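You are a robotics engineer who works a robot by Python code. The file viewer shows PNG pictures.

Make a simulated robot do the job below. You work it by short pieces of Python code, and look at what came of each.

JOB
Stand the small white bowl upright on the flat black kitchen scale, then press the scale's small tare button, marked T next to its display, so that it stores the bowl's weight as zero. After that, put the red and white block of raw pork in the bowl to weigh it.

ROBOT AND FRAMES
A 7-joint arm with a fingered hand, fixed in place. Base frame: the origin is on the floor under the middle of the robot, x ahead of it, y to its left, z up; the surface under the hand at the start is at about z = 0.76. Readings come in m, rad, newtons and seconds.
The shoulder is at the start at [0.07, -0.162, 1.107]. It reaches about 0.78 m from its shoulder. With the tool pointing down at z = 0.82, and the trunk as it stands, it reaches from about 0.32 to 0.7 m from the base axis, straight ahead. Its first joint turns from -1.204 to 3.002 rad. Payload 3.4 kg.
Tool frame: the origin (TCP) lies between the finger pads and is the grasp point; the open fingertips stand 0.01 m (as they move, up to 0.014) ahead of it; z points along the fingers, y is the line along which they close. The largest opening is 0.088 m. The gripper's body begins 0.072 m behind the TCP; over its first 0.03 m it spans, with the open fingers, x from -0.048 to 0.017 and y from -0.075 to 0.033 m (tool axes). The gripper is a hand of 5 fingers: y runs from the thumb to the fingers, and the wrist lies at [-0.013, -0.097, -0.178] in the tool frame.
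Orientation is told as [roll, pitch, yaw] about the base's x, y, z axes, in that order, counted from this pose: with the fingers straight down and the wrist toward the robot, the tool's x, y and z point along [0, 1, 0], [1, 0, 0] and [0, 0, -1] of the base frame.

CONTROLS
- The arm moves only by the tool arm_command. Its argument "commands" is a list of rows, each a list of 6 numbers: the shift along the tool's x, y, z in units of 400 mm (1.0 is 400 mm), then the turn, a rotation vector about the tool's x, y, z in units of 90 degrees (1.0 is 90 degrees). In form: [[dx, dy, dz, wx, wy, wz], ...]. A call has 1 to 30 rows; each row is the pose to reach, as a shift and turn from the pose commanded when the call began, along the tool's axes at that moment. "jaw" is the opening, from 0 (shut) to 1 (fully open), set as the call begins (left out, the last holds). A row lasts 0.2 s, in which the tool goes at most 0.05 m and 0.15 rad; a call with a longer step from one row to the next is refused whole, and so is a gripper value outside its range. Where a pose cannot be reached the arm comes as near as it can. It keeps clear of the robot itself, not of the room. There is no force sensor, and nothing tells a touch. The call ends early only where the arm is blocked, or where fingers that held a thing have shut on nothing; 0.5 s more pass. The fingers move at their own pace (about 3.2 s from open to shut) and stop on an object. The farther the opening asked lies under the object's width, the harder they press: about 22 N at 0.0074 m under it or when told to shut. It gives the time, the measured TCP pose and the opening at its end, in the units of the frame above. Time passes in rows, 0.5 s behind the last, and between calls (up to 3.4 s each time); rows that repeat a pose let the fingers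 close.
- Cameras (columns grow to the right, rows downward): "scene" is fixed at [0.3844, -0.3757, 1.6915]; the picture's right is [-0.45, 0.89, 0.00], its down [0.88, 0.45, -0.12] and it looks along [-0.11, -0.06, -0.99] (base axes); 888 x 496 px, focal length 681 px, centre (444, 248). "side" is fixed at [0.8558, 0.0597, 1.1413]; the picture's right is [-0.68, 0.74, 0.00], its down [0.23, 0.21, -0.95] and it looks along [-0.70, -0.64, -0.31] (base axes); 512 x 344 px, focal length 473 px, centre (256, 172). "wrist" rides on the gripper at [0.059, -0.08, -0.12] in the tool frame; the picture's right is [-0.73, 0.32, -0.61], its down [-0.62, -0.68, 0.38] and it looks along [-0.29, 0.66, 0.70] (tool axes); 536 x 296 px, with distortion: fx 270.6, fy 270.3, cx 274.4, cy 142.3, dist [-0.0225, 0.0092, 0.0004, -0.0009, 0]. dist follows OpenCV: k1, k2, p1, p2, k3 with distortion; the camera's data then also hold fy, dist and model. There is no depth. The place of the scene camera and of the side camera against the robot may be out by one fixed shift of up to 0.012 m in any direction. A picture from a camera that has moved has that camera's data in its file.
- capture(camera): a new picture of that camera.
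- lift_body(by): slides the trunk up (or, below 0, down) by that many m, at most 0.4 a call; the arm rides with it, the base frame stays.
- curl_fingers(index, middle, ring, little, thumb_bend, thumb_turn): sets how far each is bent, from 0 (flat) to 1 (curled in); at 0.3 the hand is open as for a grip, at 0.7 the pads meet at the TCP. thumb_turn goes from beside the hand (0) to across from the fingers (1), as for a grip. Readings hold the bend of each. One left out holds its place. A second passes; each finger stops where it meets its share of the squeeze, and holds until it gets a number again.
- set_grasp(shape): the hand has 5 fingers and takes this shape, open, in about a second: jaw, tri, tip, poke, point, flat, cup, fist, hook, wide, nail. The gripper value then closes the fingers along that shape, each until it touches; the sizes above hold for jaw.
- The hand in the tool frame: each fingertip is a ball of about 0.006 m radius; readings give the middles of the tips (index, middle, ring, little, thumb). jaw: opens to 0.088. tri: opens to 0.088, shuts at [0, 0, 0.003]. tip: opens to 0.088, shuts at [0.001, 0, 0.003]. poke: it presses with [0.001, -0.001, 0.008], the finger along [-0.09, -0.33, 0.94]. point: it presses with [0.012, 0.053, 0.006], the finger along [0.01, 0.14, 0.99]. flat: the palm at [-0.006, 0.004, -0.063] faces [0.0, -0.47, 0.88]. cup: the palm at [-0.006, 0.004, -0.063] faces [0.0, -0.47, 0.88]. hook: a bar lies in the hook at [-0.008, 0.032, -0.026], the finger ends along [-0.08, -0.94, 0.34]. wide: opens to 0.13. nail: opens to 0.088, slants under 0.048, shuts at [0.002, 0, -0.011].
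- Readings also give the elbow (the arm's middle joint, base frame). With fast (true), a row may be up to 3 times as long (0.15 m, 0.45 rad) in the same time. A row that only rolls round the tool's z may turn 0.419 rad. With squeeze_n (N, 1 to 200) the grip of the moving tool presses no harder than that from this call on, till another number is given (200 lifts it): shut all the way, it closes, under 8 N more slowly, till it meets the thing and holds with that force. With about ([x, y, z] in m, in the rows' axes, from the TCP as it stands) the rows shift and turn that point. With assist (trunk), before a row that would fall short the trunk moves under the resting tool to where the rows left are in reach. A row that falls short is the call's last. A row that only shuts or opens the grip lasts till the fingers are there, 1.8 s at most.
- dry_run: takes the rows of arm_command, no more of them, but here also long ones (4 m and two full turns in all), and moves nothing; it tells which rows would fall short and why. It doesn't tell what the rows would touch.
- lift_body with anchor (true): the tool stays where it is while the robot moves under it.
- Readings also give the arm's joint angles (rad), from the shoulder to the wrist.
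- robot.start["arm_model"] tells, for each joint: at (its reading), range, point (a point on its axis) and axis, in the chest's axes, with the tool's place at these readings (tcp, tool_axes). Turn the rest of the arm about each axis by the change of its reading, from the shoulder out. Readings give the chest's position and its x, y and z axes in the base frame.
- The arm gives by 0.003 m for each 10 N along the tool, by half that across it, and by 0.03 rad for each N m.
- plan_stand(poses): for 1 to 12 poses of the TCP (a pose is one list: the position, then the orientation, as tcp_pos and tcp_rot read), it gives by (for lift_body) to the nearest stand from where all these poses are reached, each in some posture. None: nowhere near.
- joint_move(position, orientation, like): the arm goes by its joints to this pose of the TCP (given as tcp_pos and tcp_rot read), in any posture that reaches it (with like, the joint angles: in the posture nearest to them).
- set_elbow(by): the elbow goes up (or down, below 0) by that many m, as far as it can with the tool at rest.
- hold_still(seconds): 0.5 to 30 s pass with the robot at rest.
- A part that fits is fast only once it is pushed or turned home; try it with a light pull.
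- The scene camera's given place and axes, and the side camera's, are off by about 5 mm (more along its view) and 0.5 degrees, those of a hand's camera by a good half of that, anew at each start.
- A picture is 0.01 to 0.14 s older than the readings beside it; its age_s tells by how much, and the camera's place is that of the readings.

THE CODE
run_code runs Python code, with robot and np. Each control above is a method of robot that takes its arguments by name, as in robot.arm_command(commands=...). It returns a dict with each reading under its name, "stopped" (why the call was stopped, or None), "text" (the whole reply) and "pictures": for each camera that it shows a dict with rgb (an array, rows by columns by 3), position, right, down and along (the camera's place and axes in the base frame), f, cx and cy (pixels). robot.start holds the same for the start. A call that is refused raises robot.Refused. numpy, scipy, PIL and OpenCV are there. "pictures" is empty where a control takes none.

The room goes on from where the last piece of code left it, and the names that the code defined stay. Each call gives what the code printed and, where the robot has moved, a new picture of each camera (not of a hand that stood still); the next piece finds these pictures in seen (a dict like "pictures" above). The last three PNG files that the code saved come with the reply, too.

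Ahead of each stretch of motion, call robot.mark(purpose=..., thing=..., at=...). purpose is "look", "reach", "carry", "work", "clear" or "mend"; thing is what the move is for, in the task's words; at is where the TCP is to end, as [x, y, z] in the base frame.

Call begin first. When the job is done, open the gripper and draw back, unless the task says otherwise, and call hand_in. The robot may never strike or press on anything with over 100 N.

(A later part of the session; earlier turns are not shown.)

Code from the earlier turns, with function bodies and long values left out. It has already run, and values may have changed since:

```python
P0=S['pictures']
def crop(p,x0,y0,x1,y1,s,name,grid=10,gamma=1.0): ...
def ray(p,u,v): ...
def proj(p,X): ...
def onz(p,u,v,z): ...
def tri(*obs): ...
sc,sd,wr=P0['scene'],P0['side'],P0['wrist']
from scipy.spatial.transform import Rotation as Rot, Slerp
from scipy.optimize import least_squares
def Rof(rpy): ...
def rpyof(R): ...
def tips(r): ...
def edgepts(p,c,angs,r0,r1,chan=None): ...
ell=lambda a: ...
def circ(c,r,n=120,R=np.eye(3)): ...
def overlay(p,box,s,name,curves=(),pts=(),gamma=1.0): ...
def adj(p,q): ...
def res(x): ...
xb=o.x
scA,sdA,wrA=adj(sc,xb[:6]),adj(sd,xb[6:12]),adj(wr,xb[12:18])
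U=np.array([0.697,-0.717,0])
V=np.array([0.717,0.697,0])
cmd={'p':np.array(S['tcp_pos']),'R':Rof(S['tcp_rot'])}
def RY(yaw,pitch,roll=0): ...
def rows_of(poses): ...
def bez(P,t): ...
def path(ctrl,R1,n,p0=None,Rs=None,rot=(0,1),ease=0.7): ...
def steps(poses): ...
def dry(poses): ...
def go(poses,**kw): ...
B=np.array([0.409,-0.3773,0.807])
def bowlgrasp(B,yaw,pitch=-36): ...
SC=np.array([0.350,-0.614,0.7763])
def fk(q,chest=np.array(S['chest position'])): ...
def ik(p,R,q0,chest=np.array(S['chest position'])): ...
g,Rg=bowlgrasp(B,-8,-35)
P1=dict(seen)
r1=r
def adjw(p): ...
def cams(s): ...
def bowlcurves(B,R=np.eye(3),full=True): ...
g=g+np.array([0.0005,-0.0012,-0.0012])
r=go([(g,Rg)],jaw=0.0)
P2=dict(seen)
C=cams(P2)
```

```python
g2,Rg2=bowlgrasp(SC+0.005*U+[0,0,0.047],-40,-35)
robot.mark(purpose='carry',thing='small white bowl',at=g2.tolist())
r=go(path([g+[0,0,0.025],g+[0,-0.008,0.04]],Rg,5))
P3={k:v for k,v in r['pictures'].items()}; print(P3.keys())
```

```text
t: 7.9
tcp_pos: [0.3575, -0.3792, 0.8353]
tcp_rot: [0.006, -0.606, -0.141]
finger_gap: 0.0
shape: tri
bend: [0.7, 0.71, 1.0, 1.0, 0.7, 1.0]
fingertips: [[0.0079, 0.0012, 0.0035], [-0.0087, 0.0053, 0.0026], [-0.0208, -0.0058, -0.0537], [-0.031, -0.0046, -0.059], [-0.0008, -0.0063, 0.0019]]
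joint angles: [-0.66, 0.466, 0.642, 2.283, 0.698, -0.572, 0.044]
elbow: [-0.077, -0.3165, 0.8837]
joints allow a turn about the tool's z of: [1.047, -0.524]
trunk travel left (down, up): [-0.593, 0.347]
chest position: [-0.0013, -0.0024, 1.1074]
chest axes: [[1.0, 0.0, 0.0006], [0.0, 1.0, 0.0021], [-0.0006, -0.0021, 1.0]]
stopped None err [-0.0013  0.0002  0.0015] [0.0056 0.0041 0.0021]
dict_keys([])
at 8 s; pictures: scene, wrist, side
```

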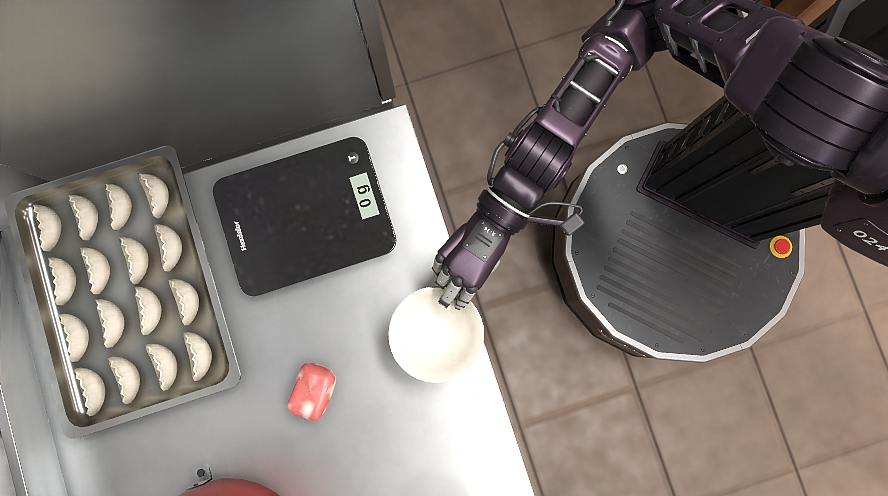

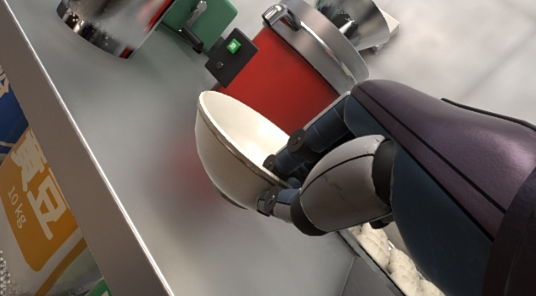

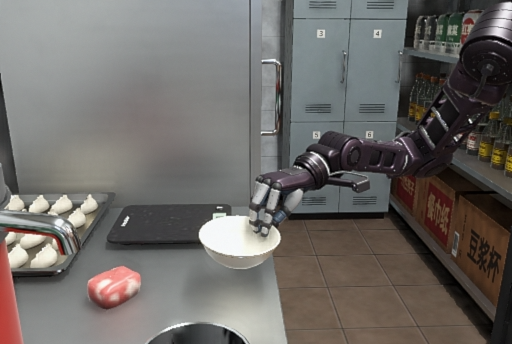

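```python
from scipy.ndimage import map_coordinates,gaussian_filter1d,gaussian_filter
P3=dict(seen); r3=r; C=cams(P3)
def fitrim(C,B0,t0=(0,0),rad=0.0587,use=('scene','side','wrist'),w0=6,show=None):
    x=np.r_[B0,t0]
    for w in (w0,4,2.5,2):
        obs=[]
        for k in use:
            p=C[k]; gimg=p['rgb'].astype(float).min(2)
            R=Rot.from_rotvec([x[3],x[4],0]).as_matrix(); q=proj(p,circ(x[:3],rad,91,R)); c=q.mean(0)
            for i in range(90):
                t=q[i+1]-q[i-1 if i else 89]; n=np.array([t[1],-t[0]]); n/=np.linalg.norm(n)
                if n@(q[i]-c)<0: n=-n
                s=np.arange(-w-2,w+2,0.1); pts=q[i]+s[:,None]*n
                v=map_coordinates(gimg,[pts[:,1],pts[:,0]],order=1); gr=gaussian_filter1d(v,5,order=1,mode='nearest')*10
                j=20+np.argmin(gr[20:-20])
                if gr[j]<-25 and v[j-15]>185: obs.append((k,i,pts[j],n))
        def f(x):
            R=Rot.from_rotvec([x[3],x[4],0]).as_matrix(); Q={k:proj(C[k],circ(x[:3],rad,91,R)) for k in use}
            return np.array([(Q[k][i]-e)@n for k,i,e,n in obs])
        o=least_squares(f,x,loss='cauchy',f_scale=0.7,x_scale=[.001,.001,.001,.02,.02]); x=o.x
    print({k:sum(a[0]==k for a in obs) for k in use},'med',np.median(abs(o.fun)),x[:3],np.degrees(x[3:]))
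    return x[:3],Rot.from_rotvec([x[3],x[4],0]).as_matrix()
Bt,Rt=fitrim(cams(P1),B,w0=3)
Bt2,Rt2=fitrim(cams(P2),B,w0=3)
B3,R3=fitrim(C,B+[-0.002,-0.007,0.034],(0,0.1))
overlay(C['wrist'],(180,70,360,250),5,'a.png',bowlcurves(B3,R3,False),gamma=0.7)
overlay(C['side'],(180,170,320,290),7,'b.png',bowlcurves(B3,R3,False))
```

```text
{'scene': 54, 'side': 90, 'wrist': 80} med 0.3227410942070703 [ 0.4094 -0.3771  0.8073] [-0.7048  0.1676]
{'scene': 49, 'side': 75, 'wrist': 47} med 0.2932613733453577 [ 0.4084 -0.3755  0.808 ] [-1.3951 -1.2853]
{'scene': 52, 'side': 77, 'wrist': 48} med 0.4712234698493745 [ 0.4093 -0.3793  0.8459] [-4.5425  0.6141]
at 8 s; pictures: a.png, b.png
```

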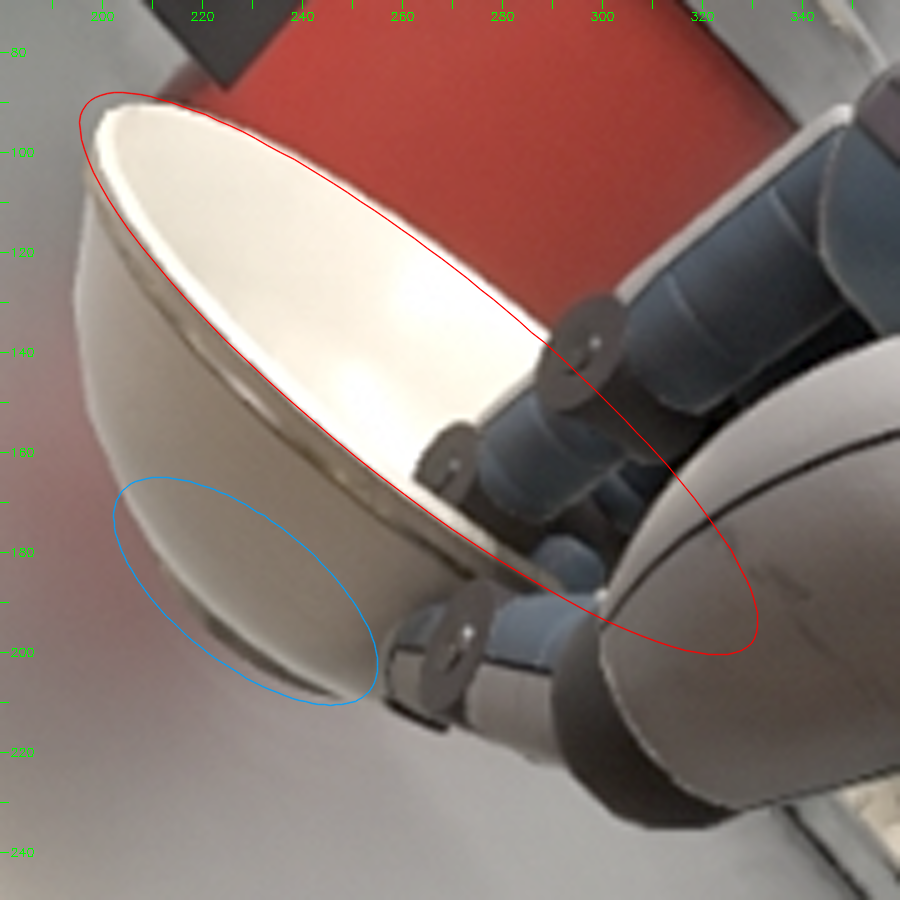

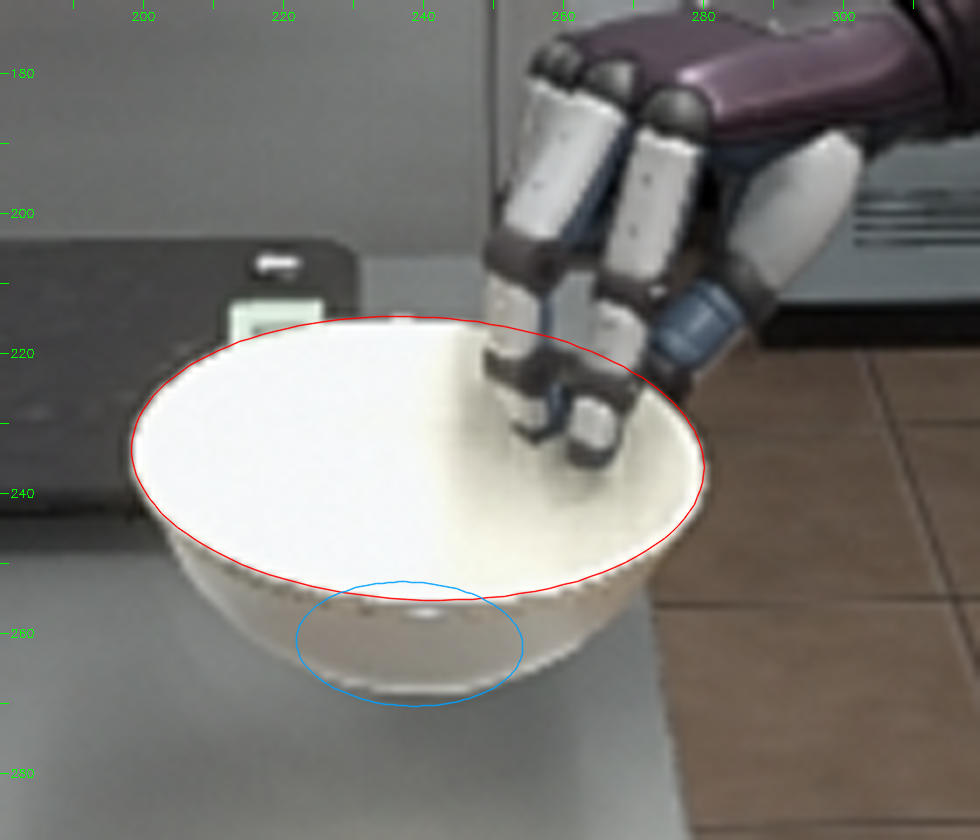

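```python
# table height from its front edge seen in three hand pictures
def ridge(p,a,b,w=4):
    gi=p['rgb'].astype(float).mean(2); out=[]
    for v in range(10,290,10):
        u=a[0]+(b[0]-a[0])*(v-a[1])/(b[1]-a[1]); us=np.arange(u-w,u+w,0.1)
        val=gaussian_filter1d(map_coordinates(gi,[0*us+v,us],order=1),5,mode='nearest'); out.append((us[np.argmax(val)],v))
    return out
L=[(cams(P0)['wrist'],ridge(P0['wrist'],(82,0),(120,296))),(cams(P1)['wrist'],ridge(P1['wrist'],(68,0),(222,296))),(cams(P3)['wrist'],ridge(P3['wrist'],(5,0),(172,296)))]
def f(x):
    return np.concatenate([[ (lambda X:X@U-x[0]-x[1]*(X@V))(onz(p,*e,x[2])) for e in E] for p,E in L])
o=least_squares(f,[0.5,0,0.76],loss='soft_l1',f_scale=0.0005); print('table edge',o.x,np.median(abs(o.fun)))
Rb=Rot.from_rotvec(np.radians([-3.7,0.9,0])).as_matrix()
Rturn=Rot.from_euler('z',-30,degrees=True).as_matrix()@Rb.T
Bgoal=SC+0.004*U+[0,0,0.047]
Rp=Rturn@cmd['R']; gp=Bgoal-Rturn@(B3-cmd['p'])
print(gp,np.degrees(rpyof(Rp)))
hov=gp+[0,0,0.016]
ps=path([cmd['p']+[-0.005,-0.05,0.03],hov+[0.005,0.04,0.035],hov],Rp,12)
rr=dry(ps)
if 'every row is in reach' in rr['text']:
    robot.mark(purpose='carry',thing='small white bowl',at=gp.tolist())
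    r=go(ps)
```

```text
table edge [ 0.5011 -0.0143  0.7639] 0.0017682683146033212
[ 0.3096 -0.5911  0.8104] [  4.6439 -35.288  -40.6742]
(np.float64(0.025250485395156067), 0.05893913412815234)
every row is in reach
fingertips at the last pose, as now bent (base frame): [[0.317, -0.586, 0.826], [0.309, -0.6, 0.828], [0.267, -0.587, 0.868], [0.258, -0.593, 0.871], [0.306, -0.588, 0.823]]
t: 10.8
tcp_pos: [0.3097, -0.5904, 0.8284]
tcp_rot: [0.082, -0.619, -0.708]
finger_gap: 0.0
shape: tri
bend: [0.7, 0.7, 1.0, 1.0, 0.7, 1.0]
fingertips: [[0.0079, 0.0024, 0.0031], [-0.0087, 0.0053, 0.0026], [-0.0209, -0.0044, -0.0542], [-0.031, -0.0046, -0.059], [-0.0008, -0.0063, 0.0019]]
joint angles: [-0.534, 0.501, 0.935, 1.85, 0.658, -0.548, 0.15]
elbow: [-0.0475, -0.3291, 0.8769]
joints allow a turn about the tool's z of: [5.061, -0.349]
trunk travel left (down, up): [-0.593, 0.347]
chest position: [-0.0007, -0.003, 1.1069]
chest axes: [[1.0, 0.0, 0.0006], [0.0, 1.0, 0.0024], [-0.0006, -0.0024, 1.0]]
stopped None err [0.0001 0.0007 0.002 ] [-0.0014 -0.0029  0.0024]
at 11 s; pictures: scene, wrist, side
```

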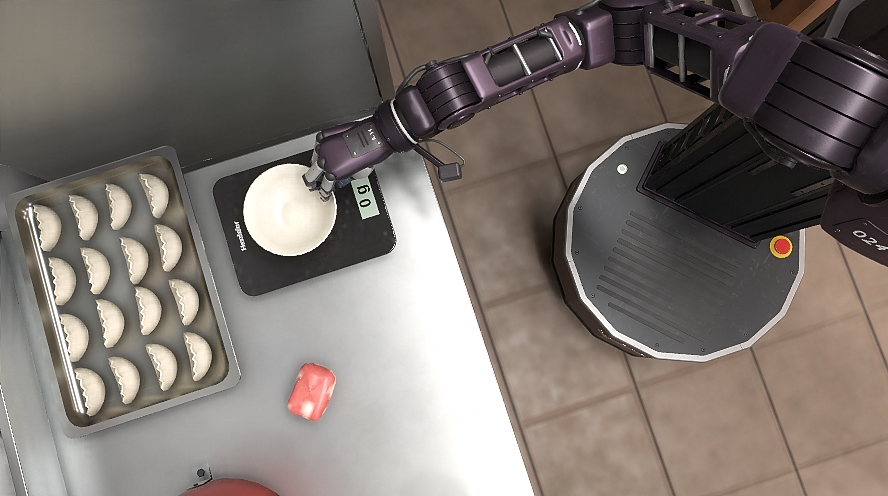

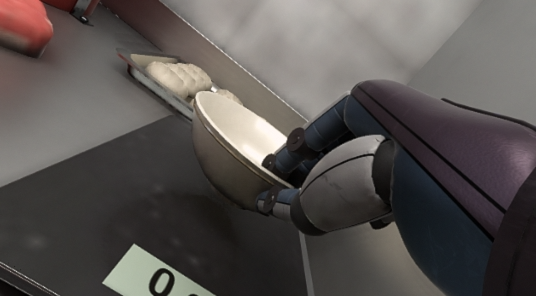

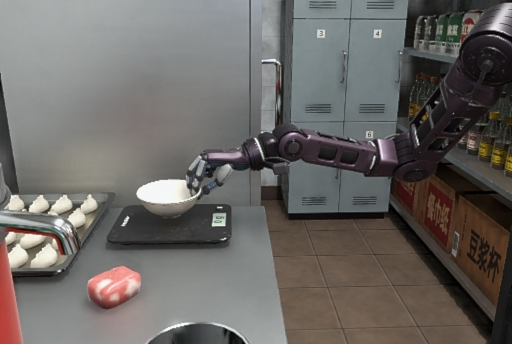

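```python
P4=dict(seen); r4=r; C=cams(P4)
B4,R4=fitrim(C,Bgoal+[0,0,0.016])
crop(P4['wrist'],80,180,300,296,6,'a.png',gamma=0.6)
overlay(C['side'],(100,140,250,255),8,'b.png',bowlcurves(B4,R4,False))
X=xb[23:].reshape(-1,3)
print(proj(C['wrist'],X[1:5]))
print(tri((C['wrist'],102.3,281),(C['scene'],379.4,213.6),(C['side'],225.4,226)))
print(tri((C['wrist'],133.5,243),(C['scene'],361.5,219.4),(C['side'],211.3,226)))
overlay(C['wrist'],(180,70,360,250),5,'c.png',bowlcurves(B4,R4,False),gamma=0.6)
```

```text
{'scene': 75, 'side': 72, 'wrist': 41} med 0.5084452448289849 [ 0.3543 -0.6174  0.8388] [-1.5361  0.7521]
[[235.6023 310.2265]
 [226.2882 362.9563]
 [ 97.3855 286.2884]
 [131.6679 244.3889]]
(array([ 0.3009, -0.5234,  0.7768]), [0.0015121578631163985, 0.00034367331259236634, 0.0013247919130483744])
(array([ 0.3189, -0.5414,  0.7765]), [0.0006511155589777876, 0.0001854159289793811, 0.0005180292695828178])
at 11 s; pictures: a.png, b.png, c.png
```

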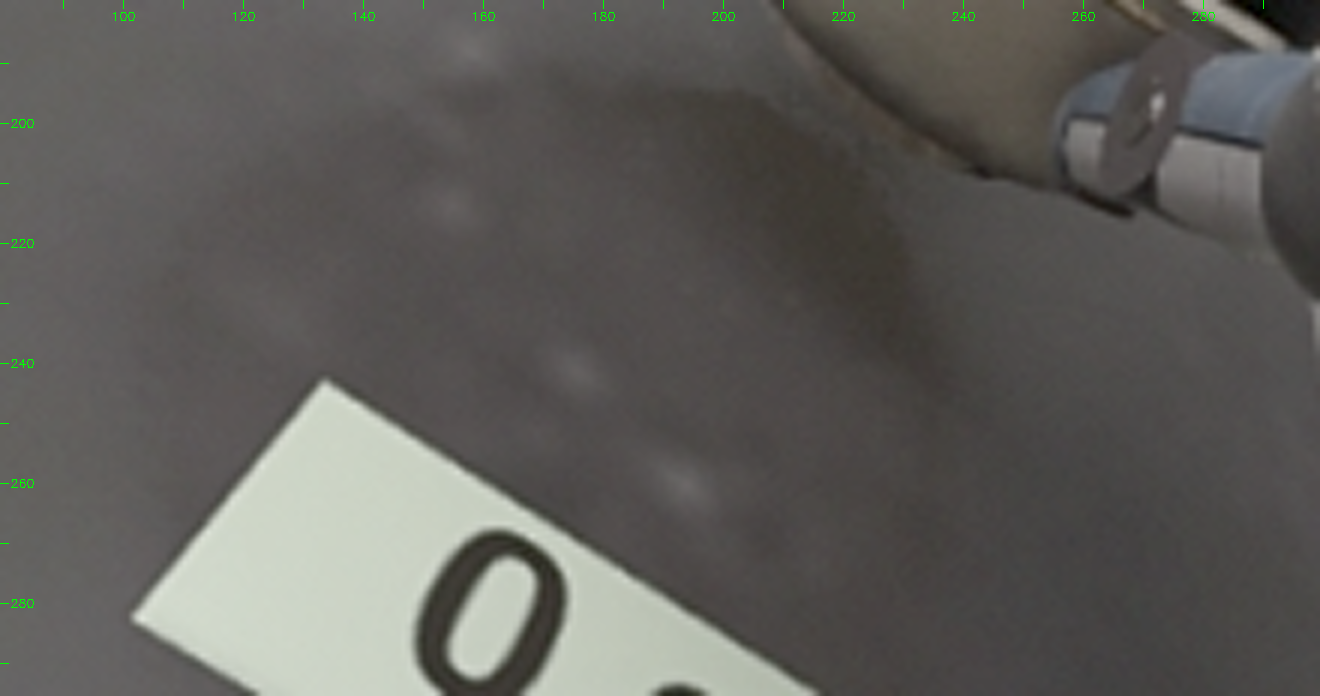

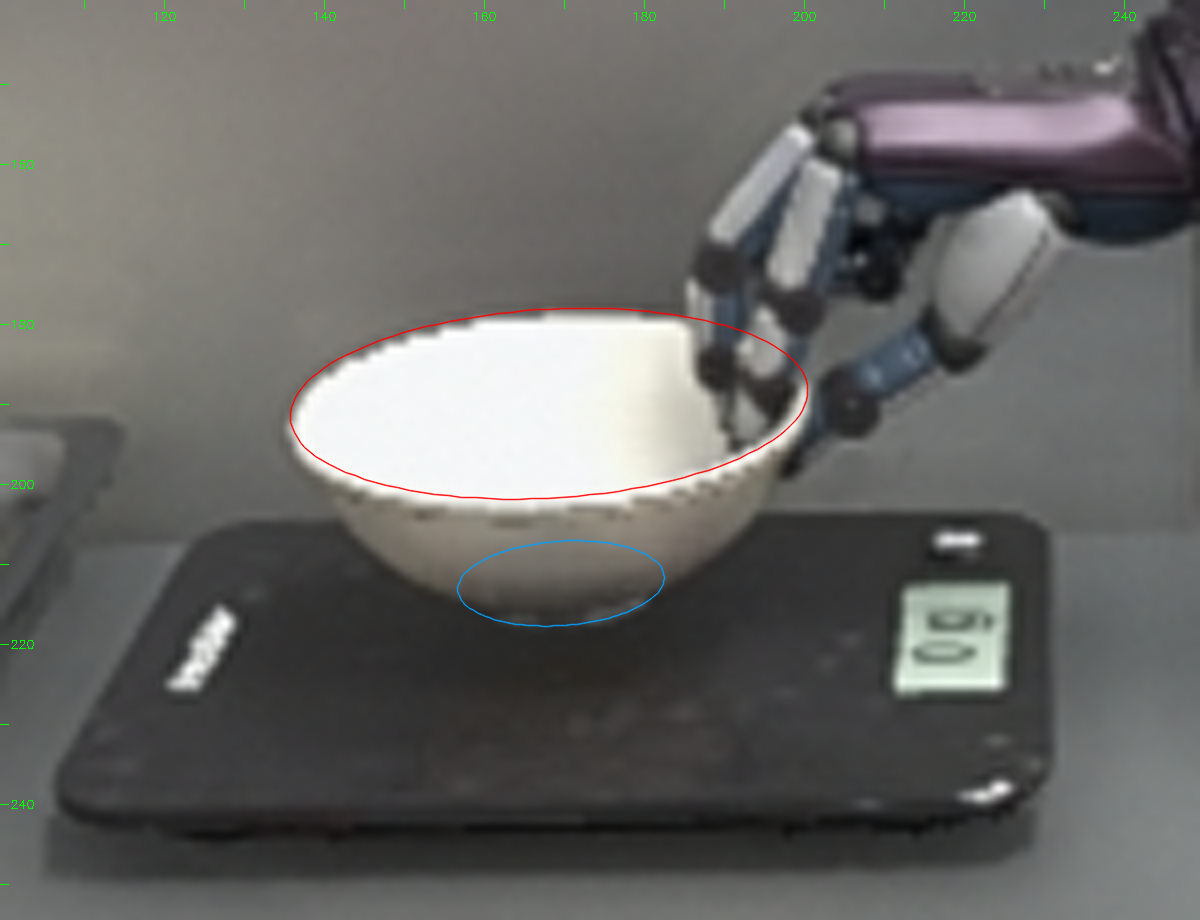

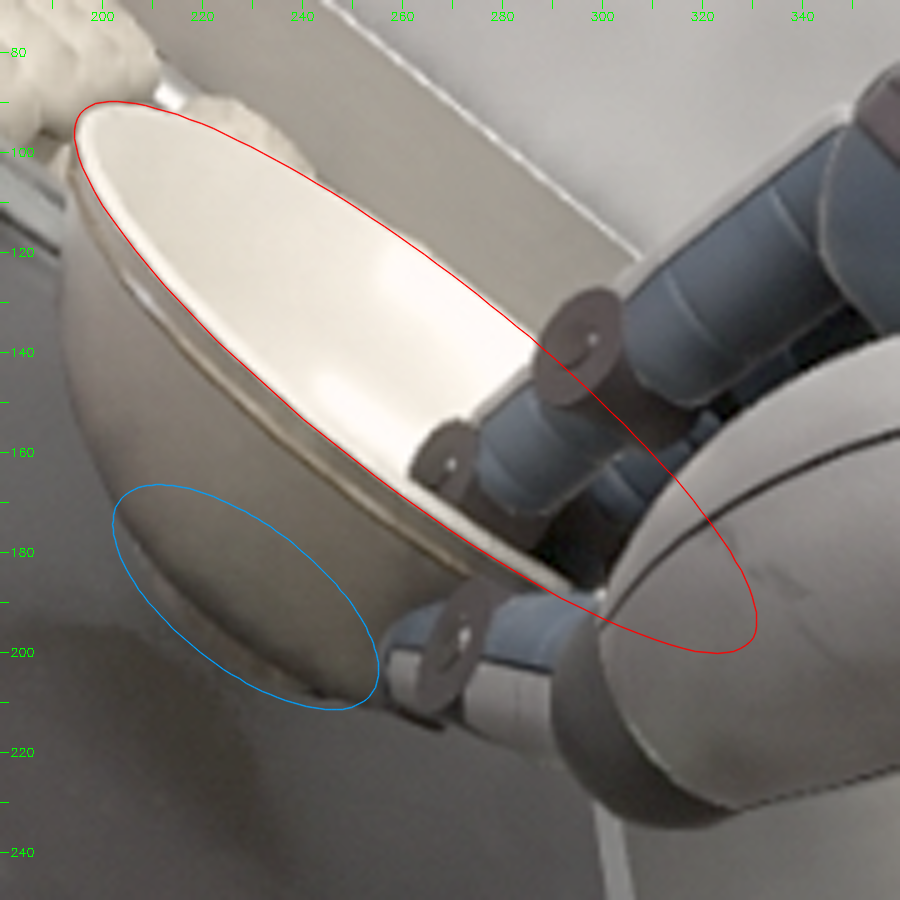

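```python
tgt=cmd['p']+[0,0,-0.0155]
robot.mark(purpose='carry',thing='small white bowl',at=tgt.tolist())
r=go(path([tgt],cmd['R'],4,ease=1.0))
```

```text
t: 12.4
tcp_pos: [0.3095, -0.5903, 0.8121]
tcp_rot: [0.079, -0.62, -0.709]
finger_gap: 0.0
shape: tri
bend: [0.7, 0.71, 1.0, 1.0, 0.7, 1.0]
fingertips: [[0.0079, 0.0024, 0.0031], [-0.0087, 0.0053, 0.0026], [-0.0209, -0.0044, -0.0542], [-0.031, -0.0046, -0.059], [-0.0008, -0.0063, 0.0019]]
joint angles: [-0.531, 0.485, 0.908, 1.815, 0.658, -0.494, 0.129]
elbow: [-0.0473, -0.327, 0.8716]
joints allow a turn about the tool's z of: [5.061, -0.349]
trunk travel left (down, up): [-0.593, 0.347]
chest position: [-0.001, -0.0026, 1.1069]
chest axes: [[1.0, 0.0, 0.0009], [0.0, 1.0, 0.002], [-0.0009, -0.002, 1.0]]
stopped None err [-0.0001  0.0008  0.0012] [-0.0039 -0.002  -0.0003]
at 12 s; pictures: scene, wrist, side
```

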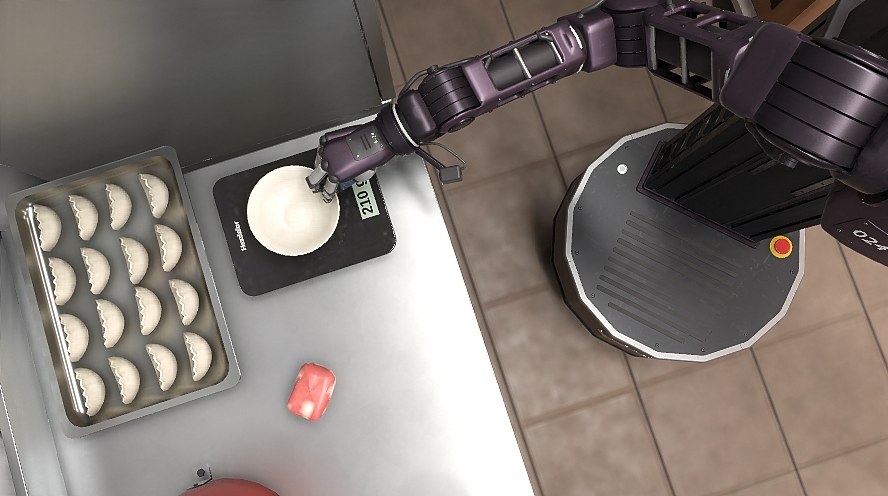

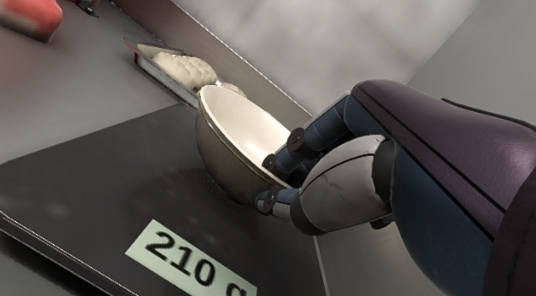

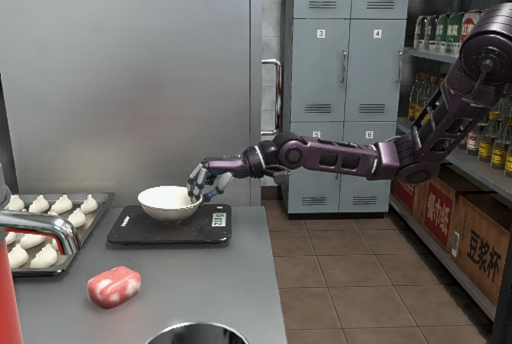

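```python
Tb=onz(scA,352.2,157.5,0.779); print(Tb)
Rk=RY(-55,-15); tipoff=np.array([0.001,-0.001,0.008])
hovT=Tb+[0,0,0.04]-Rk@tipoff
back=cmd['p']-0.06*cmd['R'][:,2]
ps=path([back,hovT+[0.005,0.01,0.04],hovT],Rk,9,rot=(0.25,1))
rr=dry(ps)
if 'every row is in reach' in rr['text']:
    robot.mark(purpose='clear',thing='small white bowl',at=hovT.tolist())
    r=go([(cmd['p'],cmd['R'])],jaw=0.32)
    r=go(ps)
    robot.mark(purpose='reach',thing="scale's tare button",at=(Tb-Rk@tipoff).tolist())
    r=robot.set_grasp(shape='poke'); print(r['text'])
```

```text
[ 0.249  -0.5925  0.779 ]
(np.float64(0.014887740013805866), 0.09158110068102923)
every row is in reach
fingertips at the last pose, as now bent (base frame): [[0.255, -0.589, 0.826], [0.244, -0.601, 0.827], [0.22, -0.589, 0.881], [0.211, -0.593, 0.884], [0.243, -0.588, 0.825]]
t: 14.3
tcp_pos: [0.3099, -0.5905, 0.8116]
tcp_rot: [0.079, -0.62, -0.709]
finger_gap: 0.0284
shape: tri
bend: [0.57, 0.57, 0.95, 0.96, 0.57, 1.0]
fingertips: [[0.0074, 0.0201, 0.0029], [-0.0066, 0.0204, 0.0033], [-0.0215, -0.0061, -0.0476], [-0.0309, -0.0074, -0.0514], [-0.0002, -0.0207, 0.0018]]
joint angles: [-0.529, 0.485, 0.908, 1.813, 0.656, -0.494, 0.129]
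elbow: [-0.0473, -0.327, 0.8716]
joints allow a turn about the tool's z of: [5.061, -0.349]
trunk travel left (down, up): [-0.593, 0.347]
chest position: [-0.0007, -0.0029, 1.1069]
chest axes: [[1.0, 0.0, 0.0007], [0.0, 1.0, 0.0023], [-0.0007, -0.0023, 1.0]]
stopped None err [0.0003 0.0006 0.0007] [-0.0039 -0.002  -0.0003]
t: 16.6
tcp_pos: [0.2458, -0.5913, 0.8289]
tcp_rot: [-0.004, -0.259, -0.957]
finger_gap: 0.0284
shape: tri
bend: [0.57, 0.57, 0.95, 0.96, 0.57, 1.0]
fingertips: [[0.0074, 0.0201, 0.0029], [-0.0066, 0.0204, 0.0033], [-0.021, -0.0058, -0.0457], [-0.0309, -0.0074, -0.0514], [-0.0002, -0.0207, 0.0018]]
joint angles: [-0.531, 0.546, 1.035, 2.007, 0.449, -1.18, 0.429]
elbow: [-0.0472, -0.3444, 0.8836]
joints allow a turn about the tool's z of: [0.349, -2.094]
trunk travel left (down, up): [-0.593, 0.347]
chest position: [-0.0007, -0.0029, 1.1069]
chest axes: [[1.0, 0.0, 0.0007], [0.0, 1.0, 0.0024], [-0.0007, -0.0024, 1.0]]
stopped None err [-0.0018  0.0009  0.0019] [0.0001 0.0048 0.0019]
t: 18.2
tcp_pos: [0.2458, -0.5911, 0.829]
tcp_rot: [-0.004, -0.259, -0.957]
finger_gap: 0.0
shape: poke
bend: [0.68, 0.9, 0.93, 0.93, 1.0, 0.94]
fingertips: [[0.0013, 0.0048, 0.0047], [-0.0071, -0.0034, -0.0352], [-0.0206, -0.0064, -0.0438], [-0.0315, -0.0068, -0.0481], [0.0081, 0.0023, -0.0329]]
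joint angles: [-0.531, 0.546, 1.035, 2.009, 0.449, -1.18, 0.429]
elbow: [-0.0472, -0.3444, 0.8836]
trunk travel left (down, up): [-0.593, 0.347]
chest position: [-0.0008, -0.0029, 1.1069]
chest axes: [[1.0, 0.0, 0.0007], [0.0, 1.0, 0.0023], [-0.0007, -0.0023, 1.0]]
at 18 s; pictures: scene, wrist, side
```

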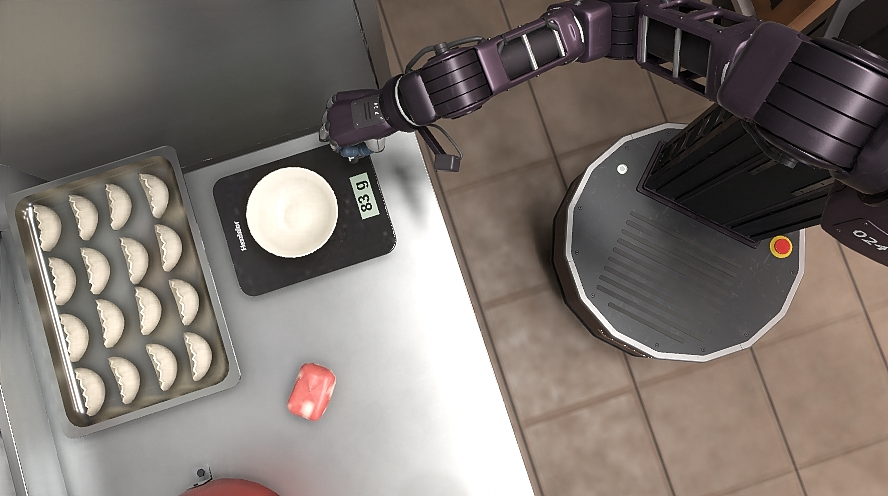

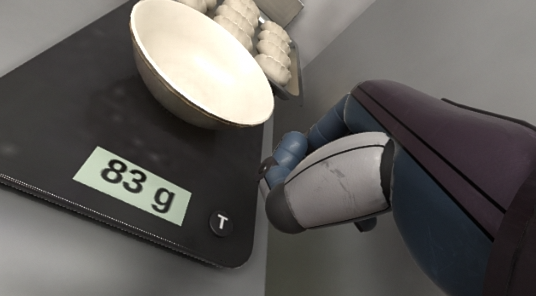

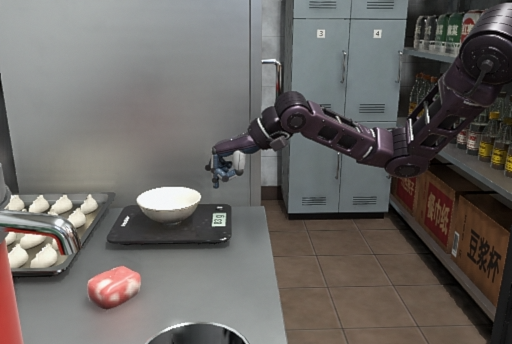

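```python
P5=dict(seen); r5=r; C=cams(P5)
B5,R5=fitrim(C,B4-[0,0,0.015])
print(tips(r5))
overlay(C['wrist'],(170,150,300,260),9,'a.png',[circ(Tb,0.008)],[tips(r5)[0],Tb,*X[1:5]],gamma=0.6)
overlay(C['side'],(190,140,260,235),11,'b.png',[],[tips(r5)[0],Tb],gamma=0.6)
overlay(C['scene'],(315,110,390,185),12,'c.png',[],[tips(r5)[0],Tb],gamma=0.6)
for a,b,w in zip([(348.3,177.2),(366.3,171.7),(379.4,213.6),(361.5,219.4)],[(212.5,212.5),(226,212.3),(225.4,226),(211.3,226)],[(192,188.5),(181,225.5),(72.5,179),(99,146)]):
    print(tri((C['scene'],*a),(C['side'],*b),(C['wrist'],*w)),tri((C['scene'],*a),(C['wrist'],*w))[0])
```

```text
{'scene': 90, 'side': 90, 'wrist': 85} med 0.5878092952397722 [ 0.3548 -0.6175  0.8251] [-1.0801 -0.1684]
[[ 0.2502 -0.5951  0.8257]
 [ 0.233  -0.585   0.8622]
 [ 0.2191 -0.5886  0.8698]
 [ 0.2093 -0.5937  0.8739]
 [ 0.249  -0.5813  0.8614]]
(array([ 0.2764, -0.5846,  0.7782]), [0.0008096183166937901, 0.0009660378674450921, 0.001288849145503398]) [ 0.2763 -0.5835  0.7814]
(array([ 0.2574, -0.5664,  0.7774]), [0.0001605219265626769, 0.0006556252116540478, 0.0007293097103664036]) [ 0.2575 -0.5661  0.7789]
(array([ 0.3006, -0.5235,  0.776 ]), [6.192479191719908e-05, 0.0007130827054417814, 0.0007633832841515906]) [ 0.3006 -0.5234  0.7773]
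(array([ 0.3186, -0.5417,  0.776 ]), [0.00036035956171189237, 0.00026402427370776394, 0.000560177505006304]) [ 0.3186 -0.5417  0.7764]
at 18 s; pictures: a.png, b.png, c.png
```

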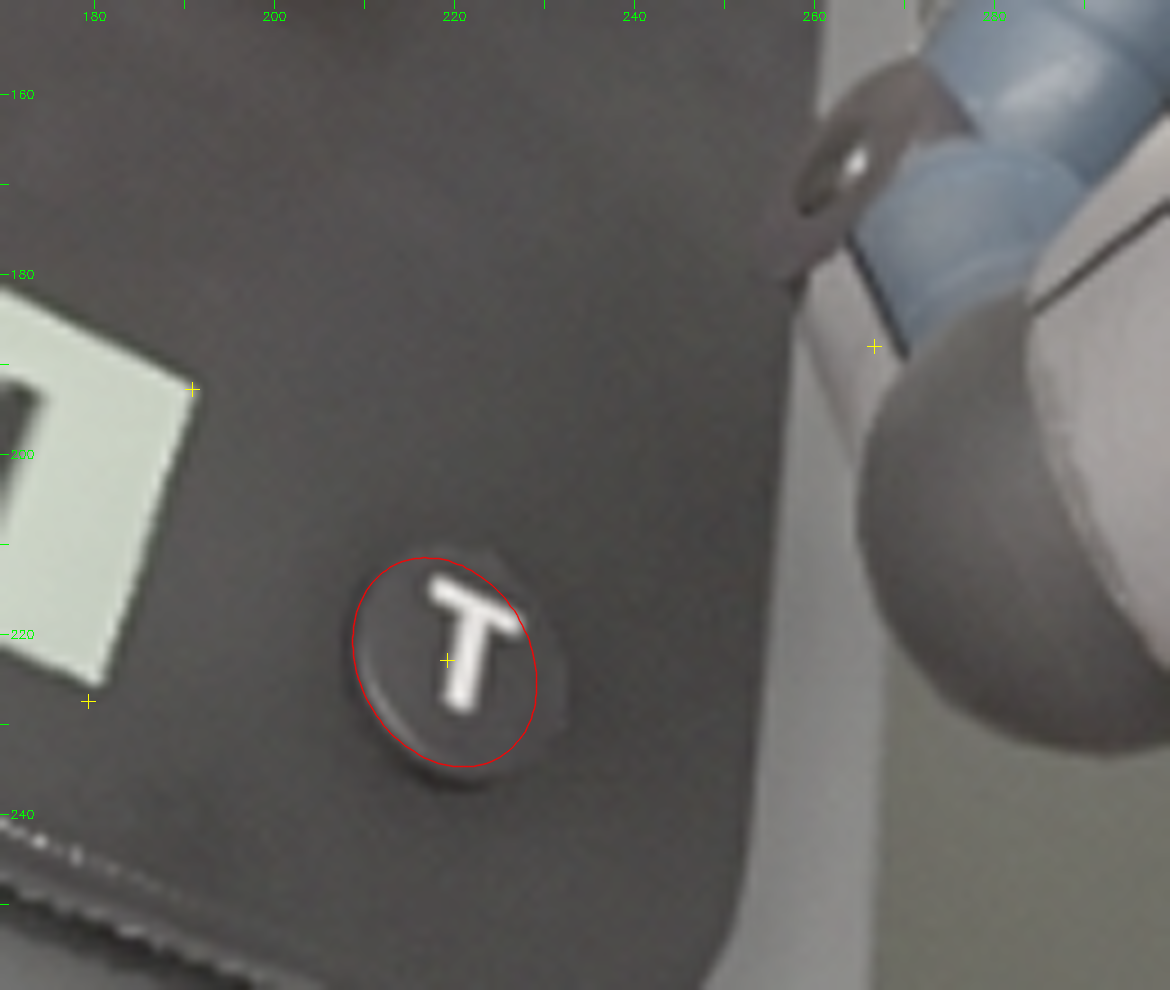

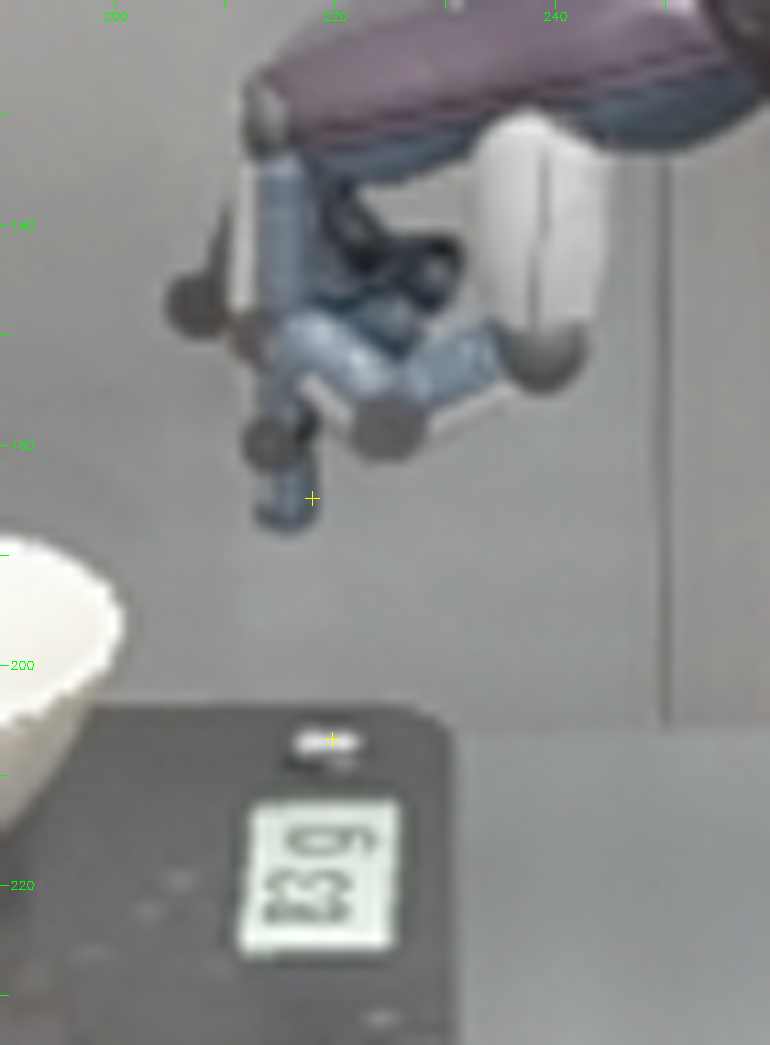

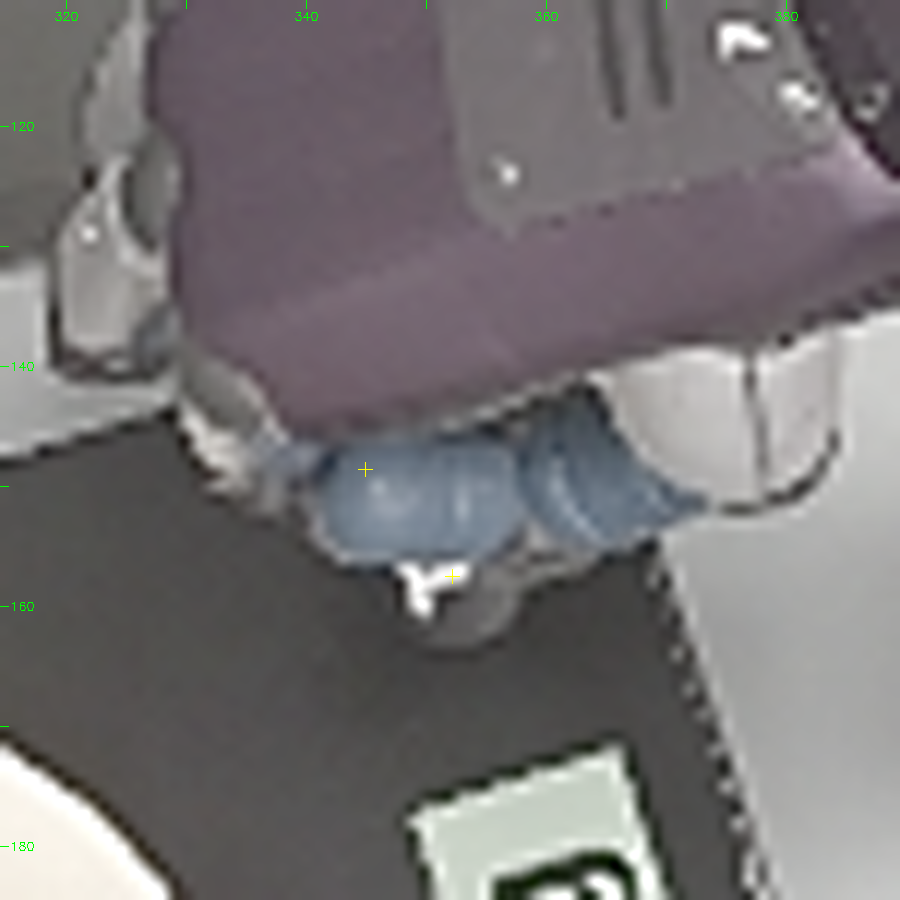

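```python
print(tri((scA,352.2,157.5),(C['wrist'],221,223)), tri((scA,351.2,157.3),(C['wrist'],221.5,221.5),(sdA,219.3,207)))
tp=cmd['p']-0.0042*U+[0,0,-0.0415]
robot.mark(purpose='work',thing="scale's tare button",at=tp.tolist())
r=go(path([tp+[0,0,0.02],tp],cmd['R'],6,ease=1.0))
```

```text
(array([ 0.2487, -0.5924,  0.7802]), [0.0005183758865914812, 0.000518375886591452]) (array([ 0.2492, -0.5942,  0.7785]), [0.00025211099974901843, 0.0007778086124084758, 0.0006172878626670647])
t: 20.0
tcp_pos: [0.244, -0.588, 0.7882]
tcp_rot: [-0.004, -0.261, -0.957]
finger_gap: 0.0
shape: poke
bend: [0.71, 0.93, 0.95, 0.96, 1.0, 1.0]
fingertips: [[0.0013, 0.0007, 0.0029], [-0.0068, -0.0029, -0.0396], [-0.0217, -0.0056, -0.0461], [-0.0315, -0.0071, -0.0514], [0.0046, -0.0021, -0.0345]]
joint angles: [-0.515, 0.473, 0.974, 1.943, 0.391, -1.058, 0.405]
elbow: [-0.0467, -0.3234, 0.8702]
joints allow a turn about the tool's z of: [3.84, -2.618]
trunk travel left (down, up): [-0.593, 0.347]
chest position: [-0.0009, -0.0027, 1.1069]
chest axes: [[1.0, 0.0, 0.0008], [0.0, 1.0, 0.0021], [-0.0008, -0.0021, 1.0]]
stopped None err [-0.0006  0.0012  0.0027] [-0.0016  0.0036  0.0019]
at 20 s; pictures: scene, wrist, side
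```

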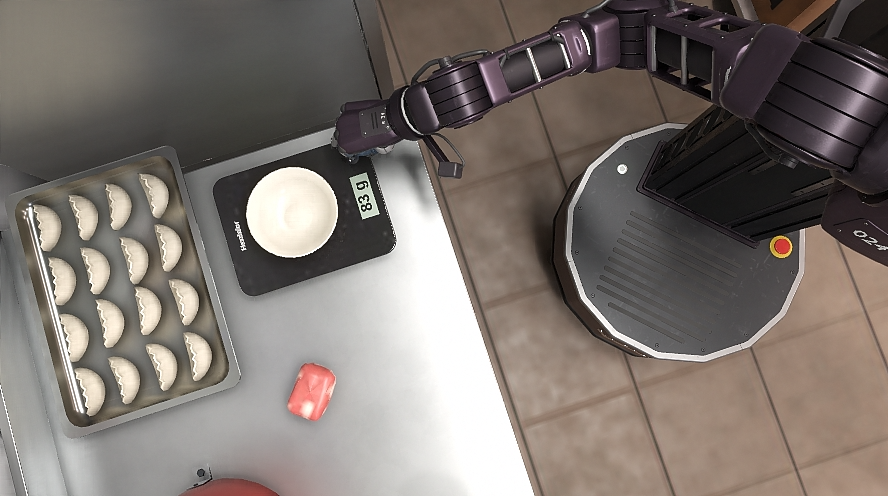

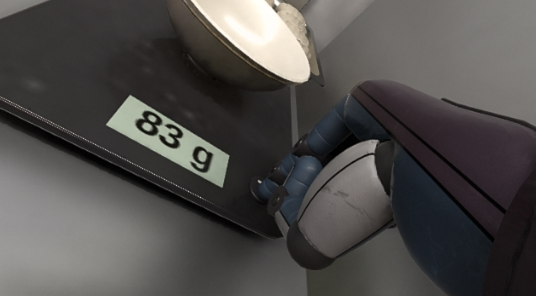

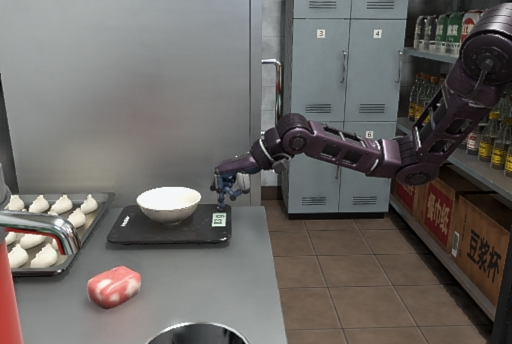

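```python
P6=dict(seen); r6=r; C=cams(P6)
print(tips(r6))
Tb=np.array([0.2487,-0.5924,0.780])
overlay(C['wrist'],(225,150,315,240),11,'a.png',[circ(Tb,0.0085)],[tips(r6)[0],Tb],gamma=0.5)
overlay(C['side'],(195,170,255,230),16,'b.png',[],[tips(r6)[0]],gamma=0.6)
```

```text
[[ 0.2459 -0.5884  0.7856]
 [ 0.2311 -0.5812  0.8257]
 [ 0.2164 -0.5862  0.8314]
 [ 0.2068 -0.5895  0.8361]
 [ 0.2416 -0.5763  0.821 ]]
at 20 s; pictures: a.png, b.png
```

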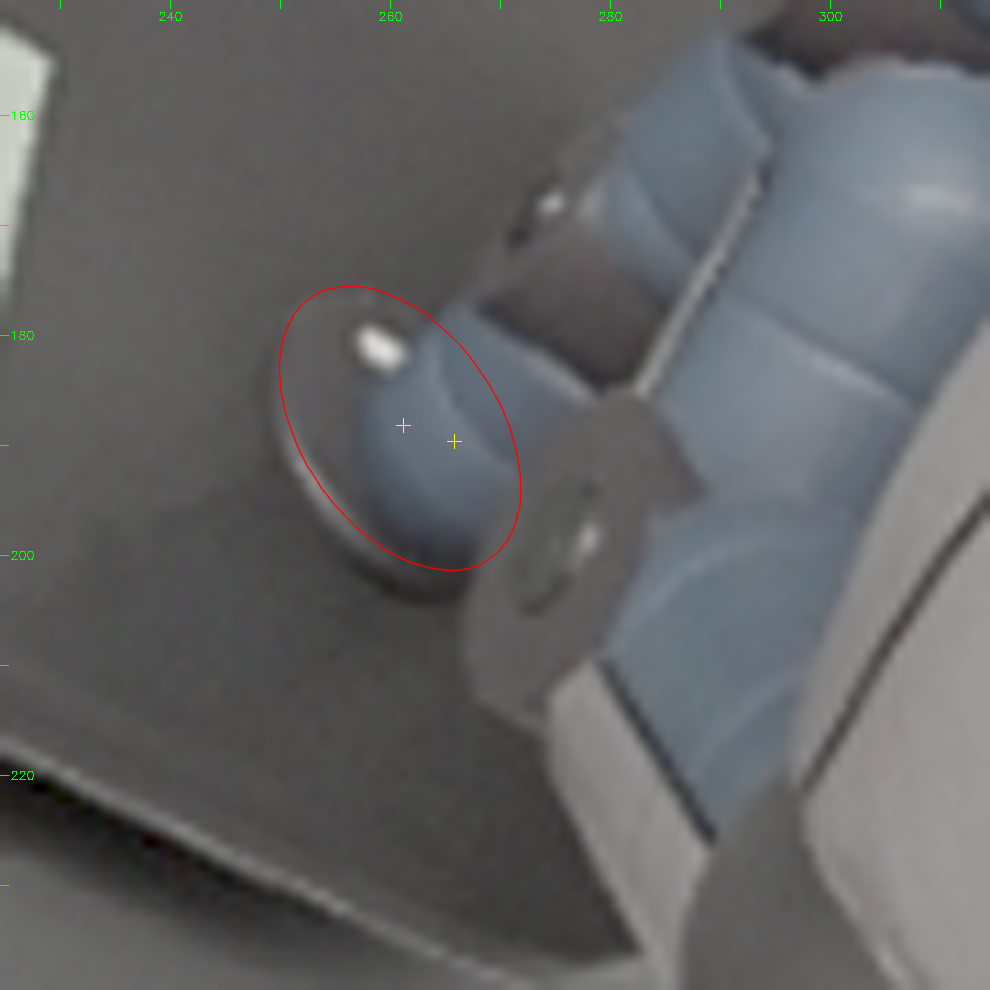

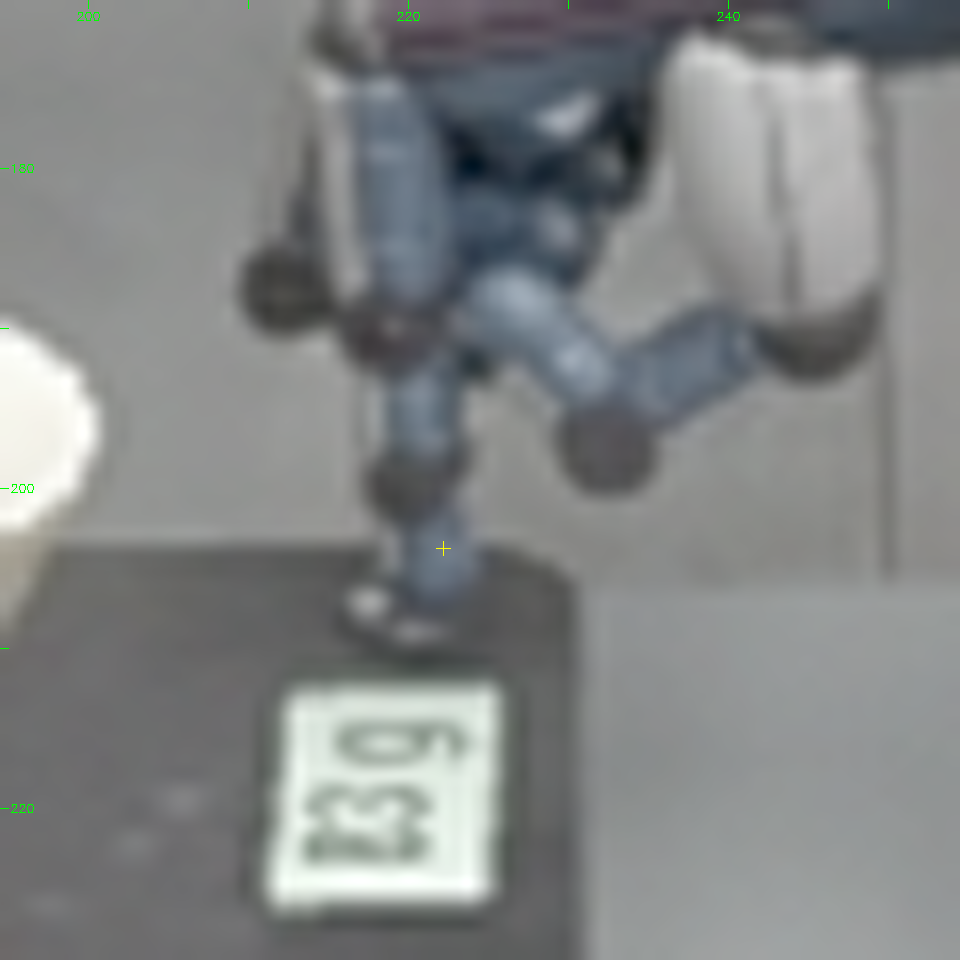

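```python
tp=cmd['p']+0.003*U+[0,0,-0.0037]
robot.mark(purpose='work',thing="scale's tare button",at=tp.tolist())
r=go([(cmd['p']+0.0028*U+[0,0,-0.0005],cmd['R']),(tp,cmd['R'])])
print(tips(r)[0])
```

```text
t: 20.9
tcp_pos: [0.2451, -0.5906, 0.7862]
tcp_rot: [-0.003, -0.267, -0.957]
finger_gap: 0.0
shape: poke
bend: [0.71, 0.93, 0.95, 0.96, 1.0, 1.0]
fingertips: [[0.0024, 0.0005, 0.0025], [-0.0068, -0.0029, -0.0396], [-0.0217, -0.0056, -0.0461], [-0.0315, -0.0071, -0.0514], [0.0045, -0.0033, -0.0341]]
joint angles: [-0.508, 0.476, 0.969, 1.925, 0.389, -1.047, 0.401]
elbow: [-0.0431, -0.3242, 0.8695]
joints allow a turn about the tool's z of: [3.84, -3.491]
trunk travel left (down, up): [-0.593, 0.347]
chest position: [-0.0022, -0.002, 1.1088]
chest axes: [[1.0, 0.0, 0.0011], [0.0, 1.0, 0.0012], [-0.0011, -0.0012, 1.0]]
stopped None err [-0.0016  0.0007  0.0044] [-0.0059 -0.0006  0.0021]
[ 0.2477 -0.5902  0.7839]
at 21 s; pictures: scene, wrist, side
```

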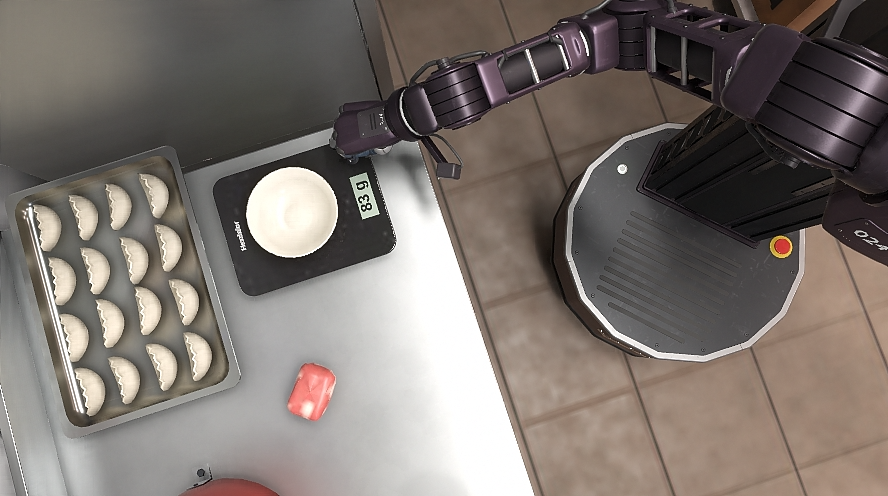

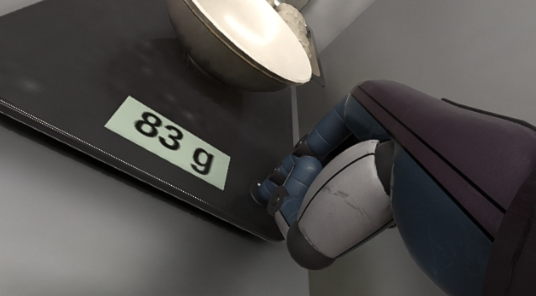

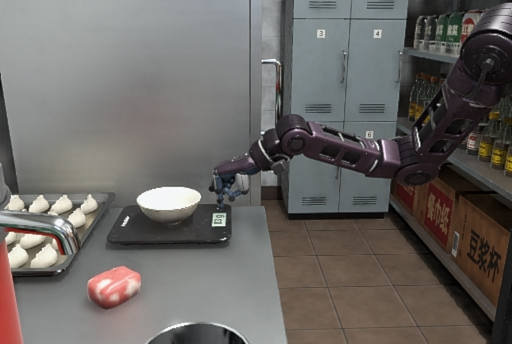

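```python
P7=dict(seen); r7=r; C=cams(P7)
overlay(C['wrist'],(225,150,315,240),11,'a.png',[circ(Tb,0.0085)],[tips(r7)[0],Tb],gamma=0.5)
overlay(C['side'],(195,170,255,230),16,'b.png',[],[tips(r7)[0]],gamma=0.6)
```

```text
at 21 s; pictures: a.png, b.png
```

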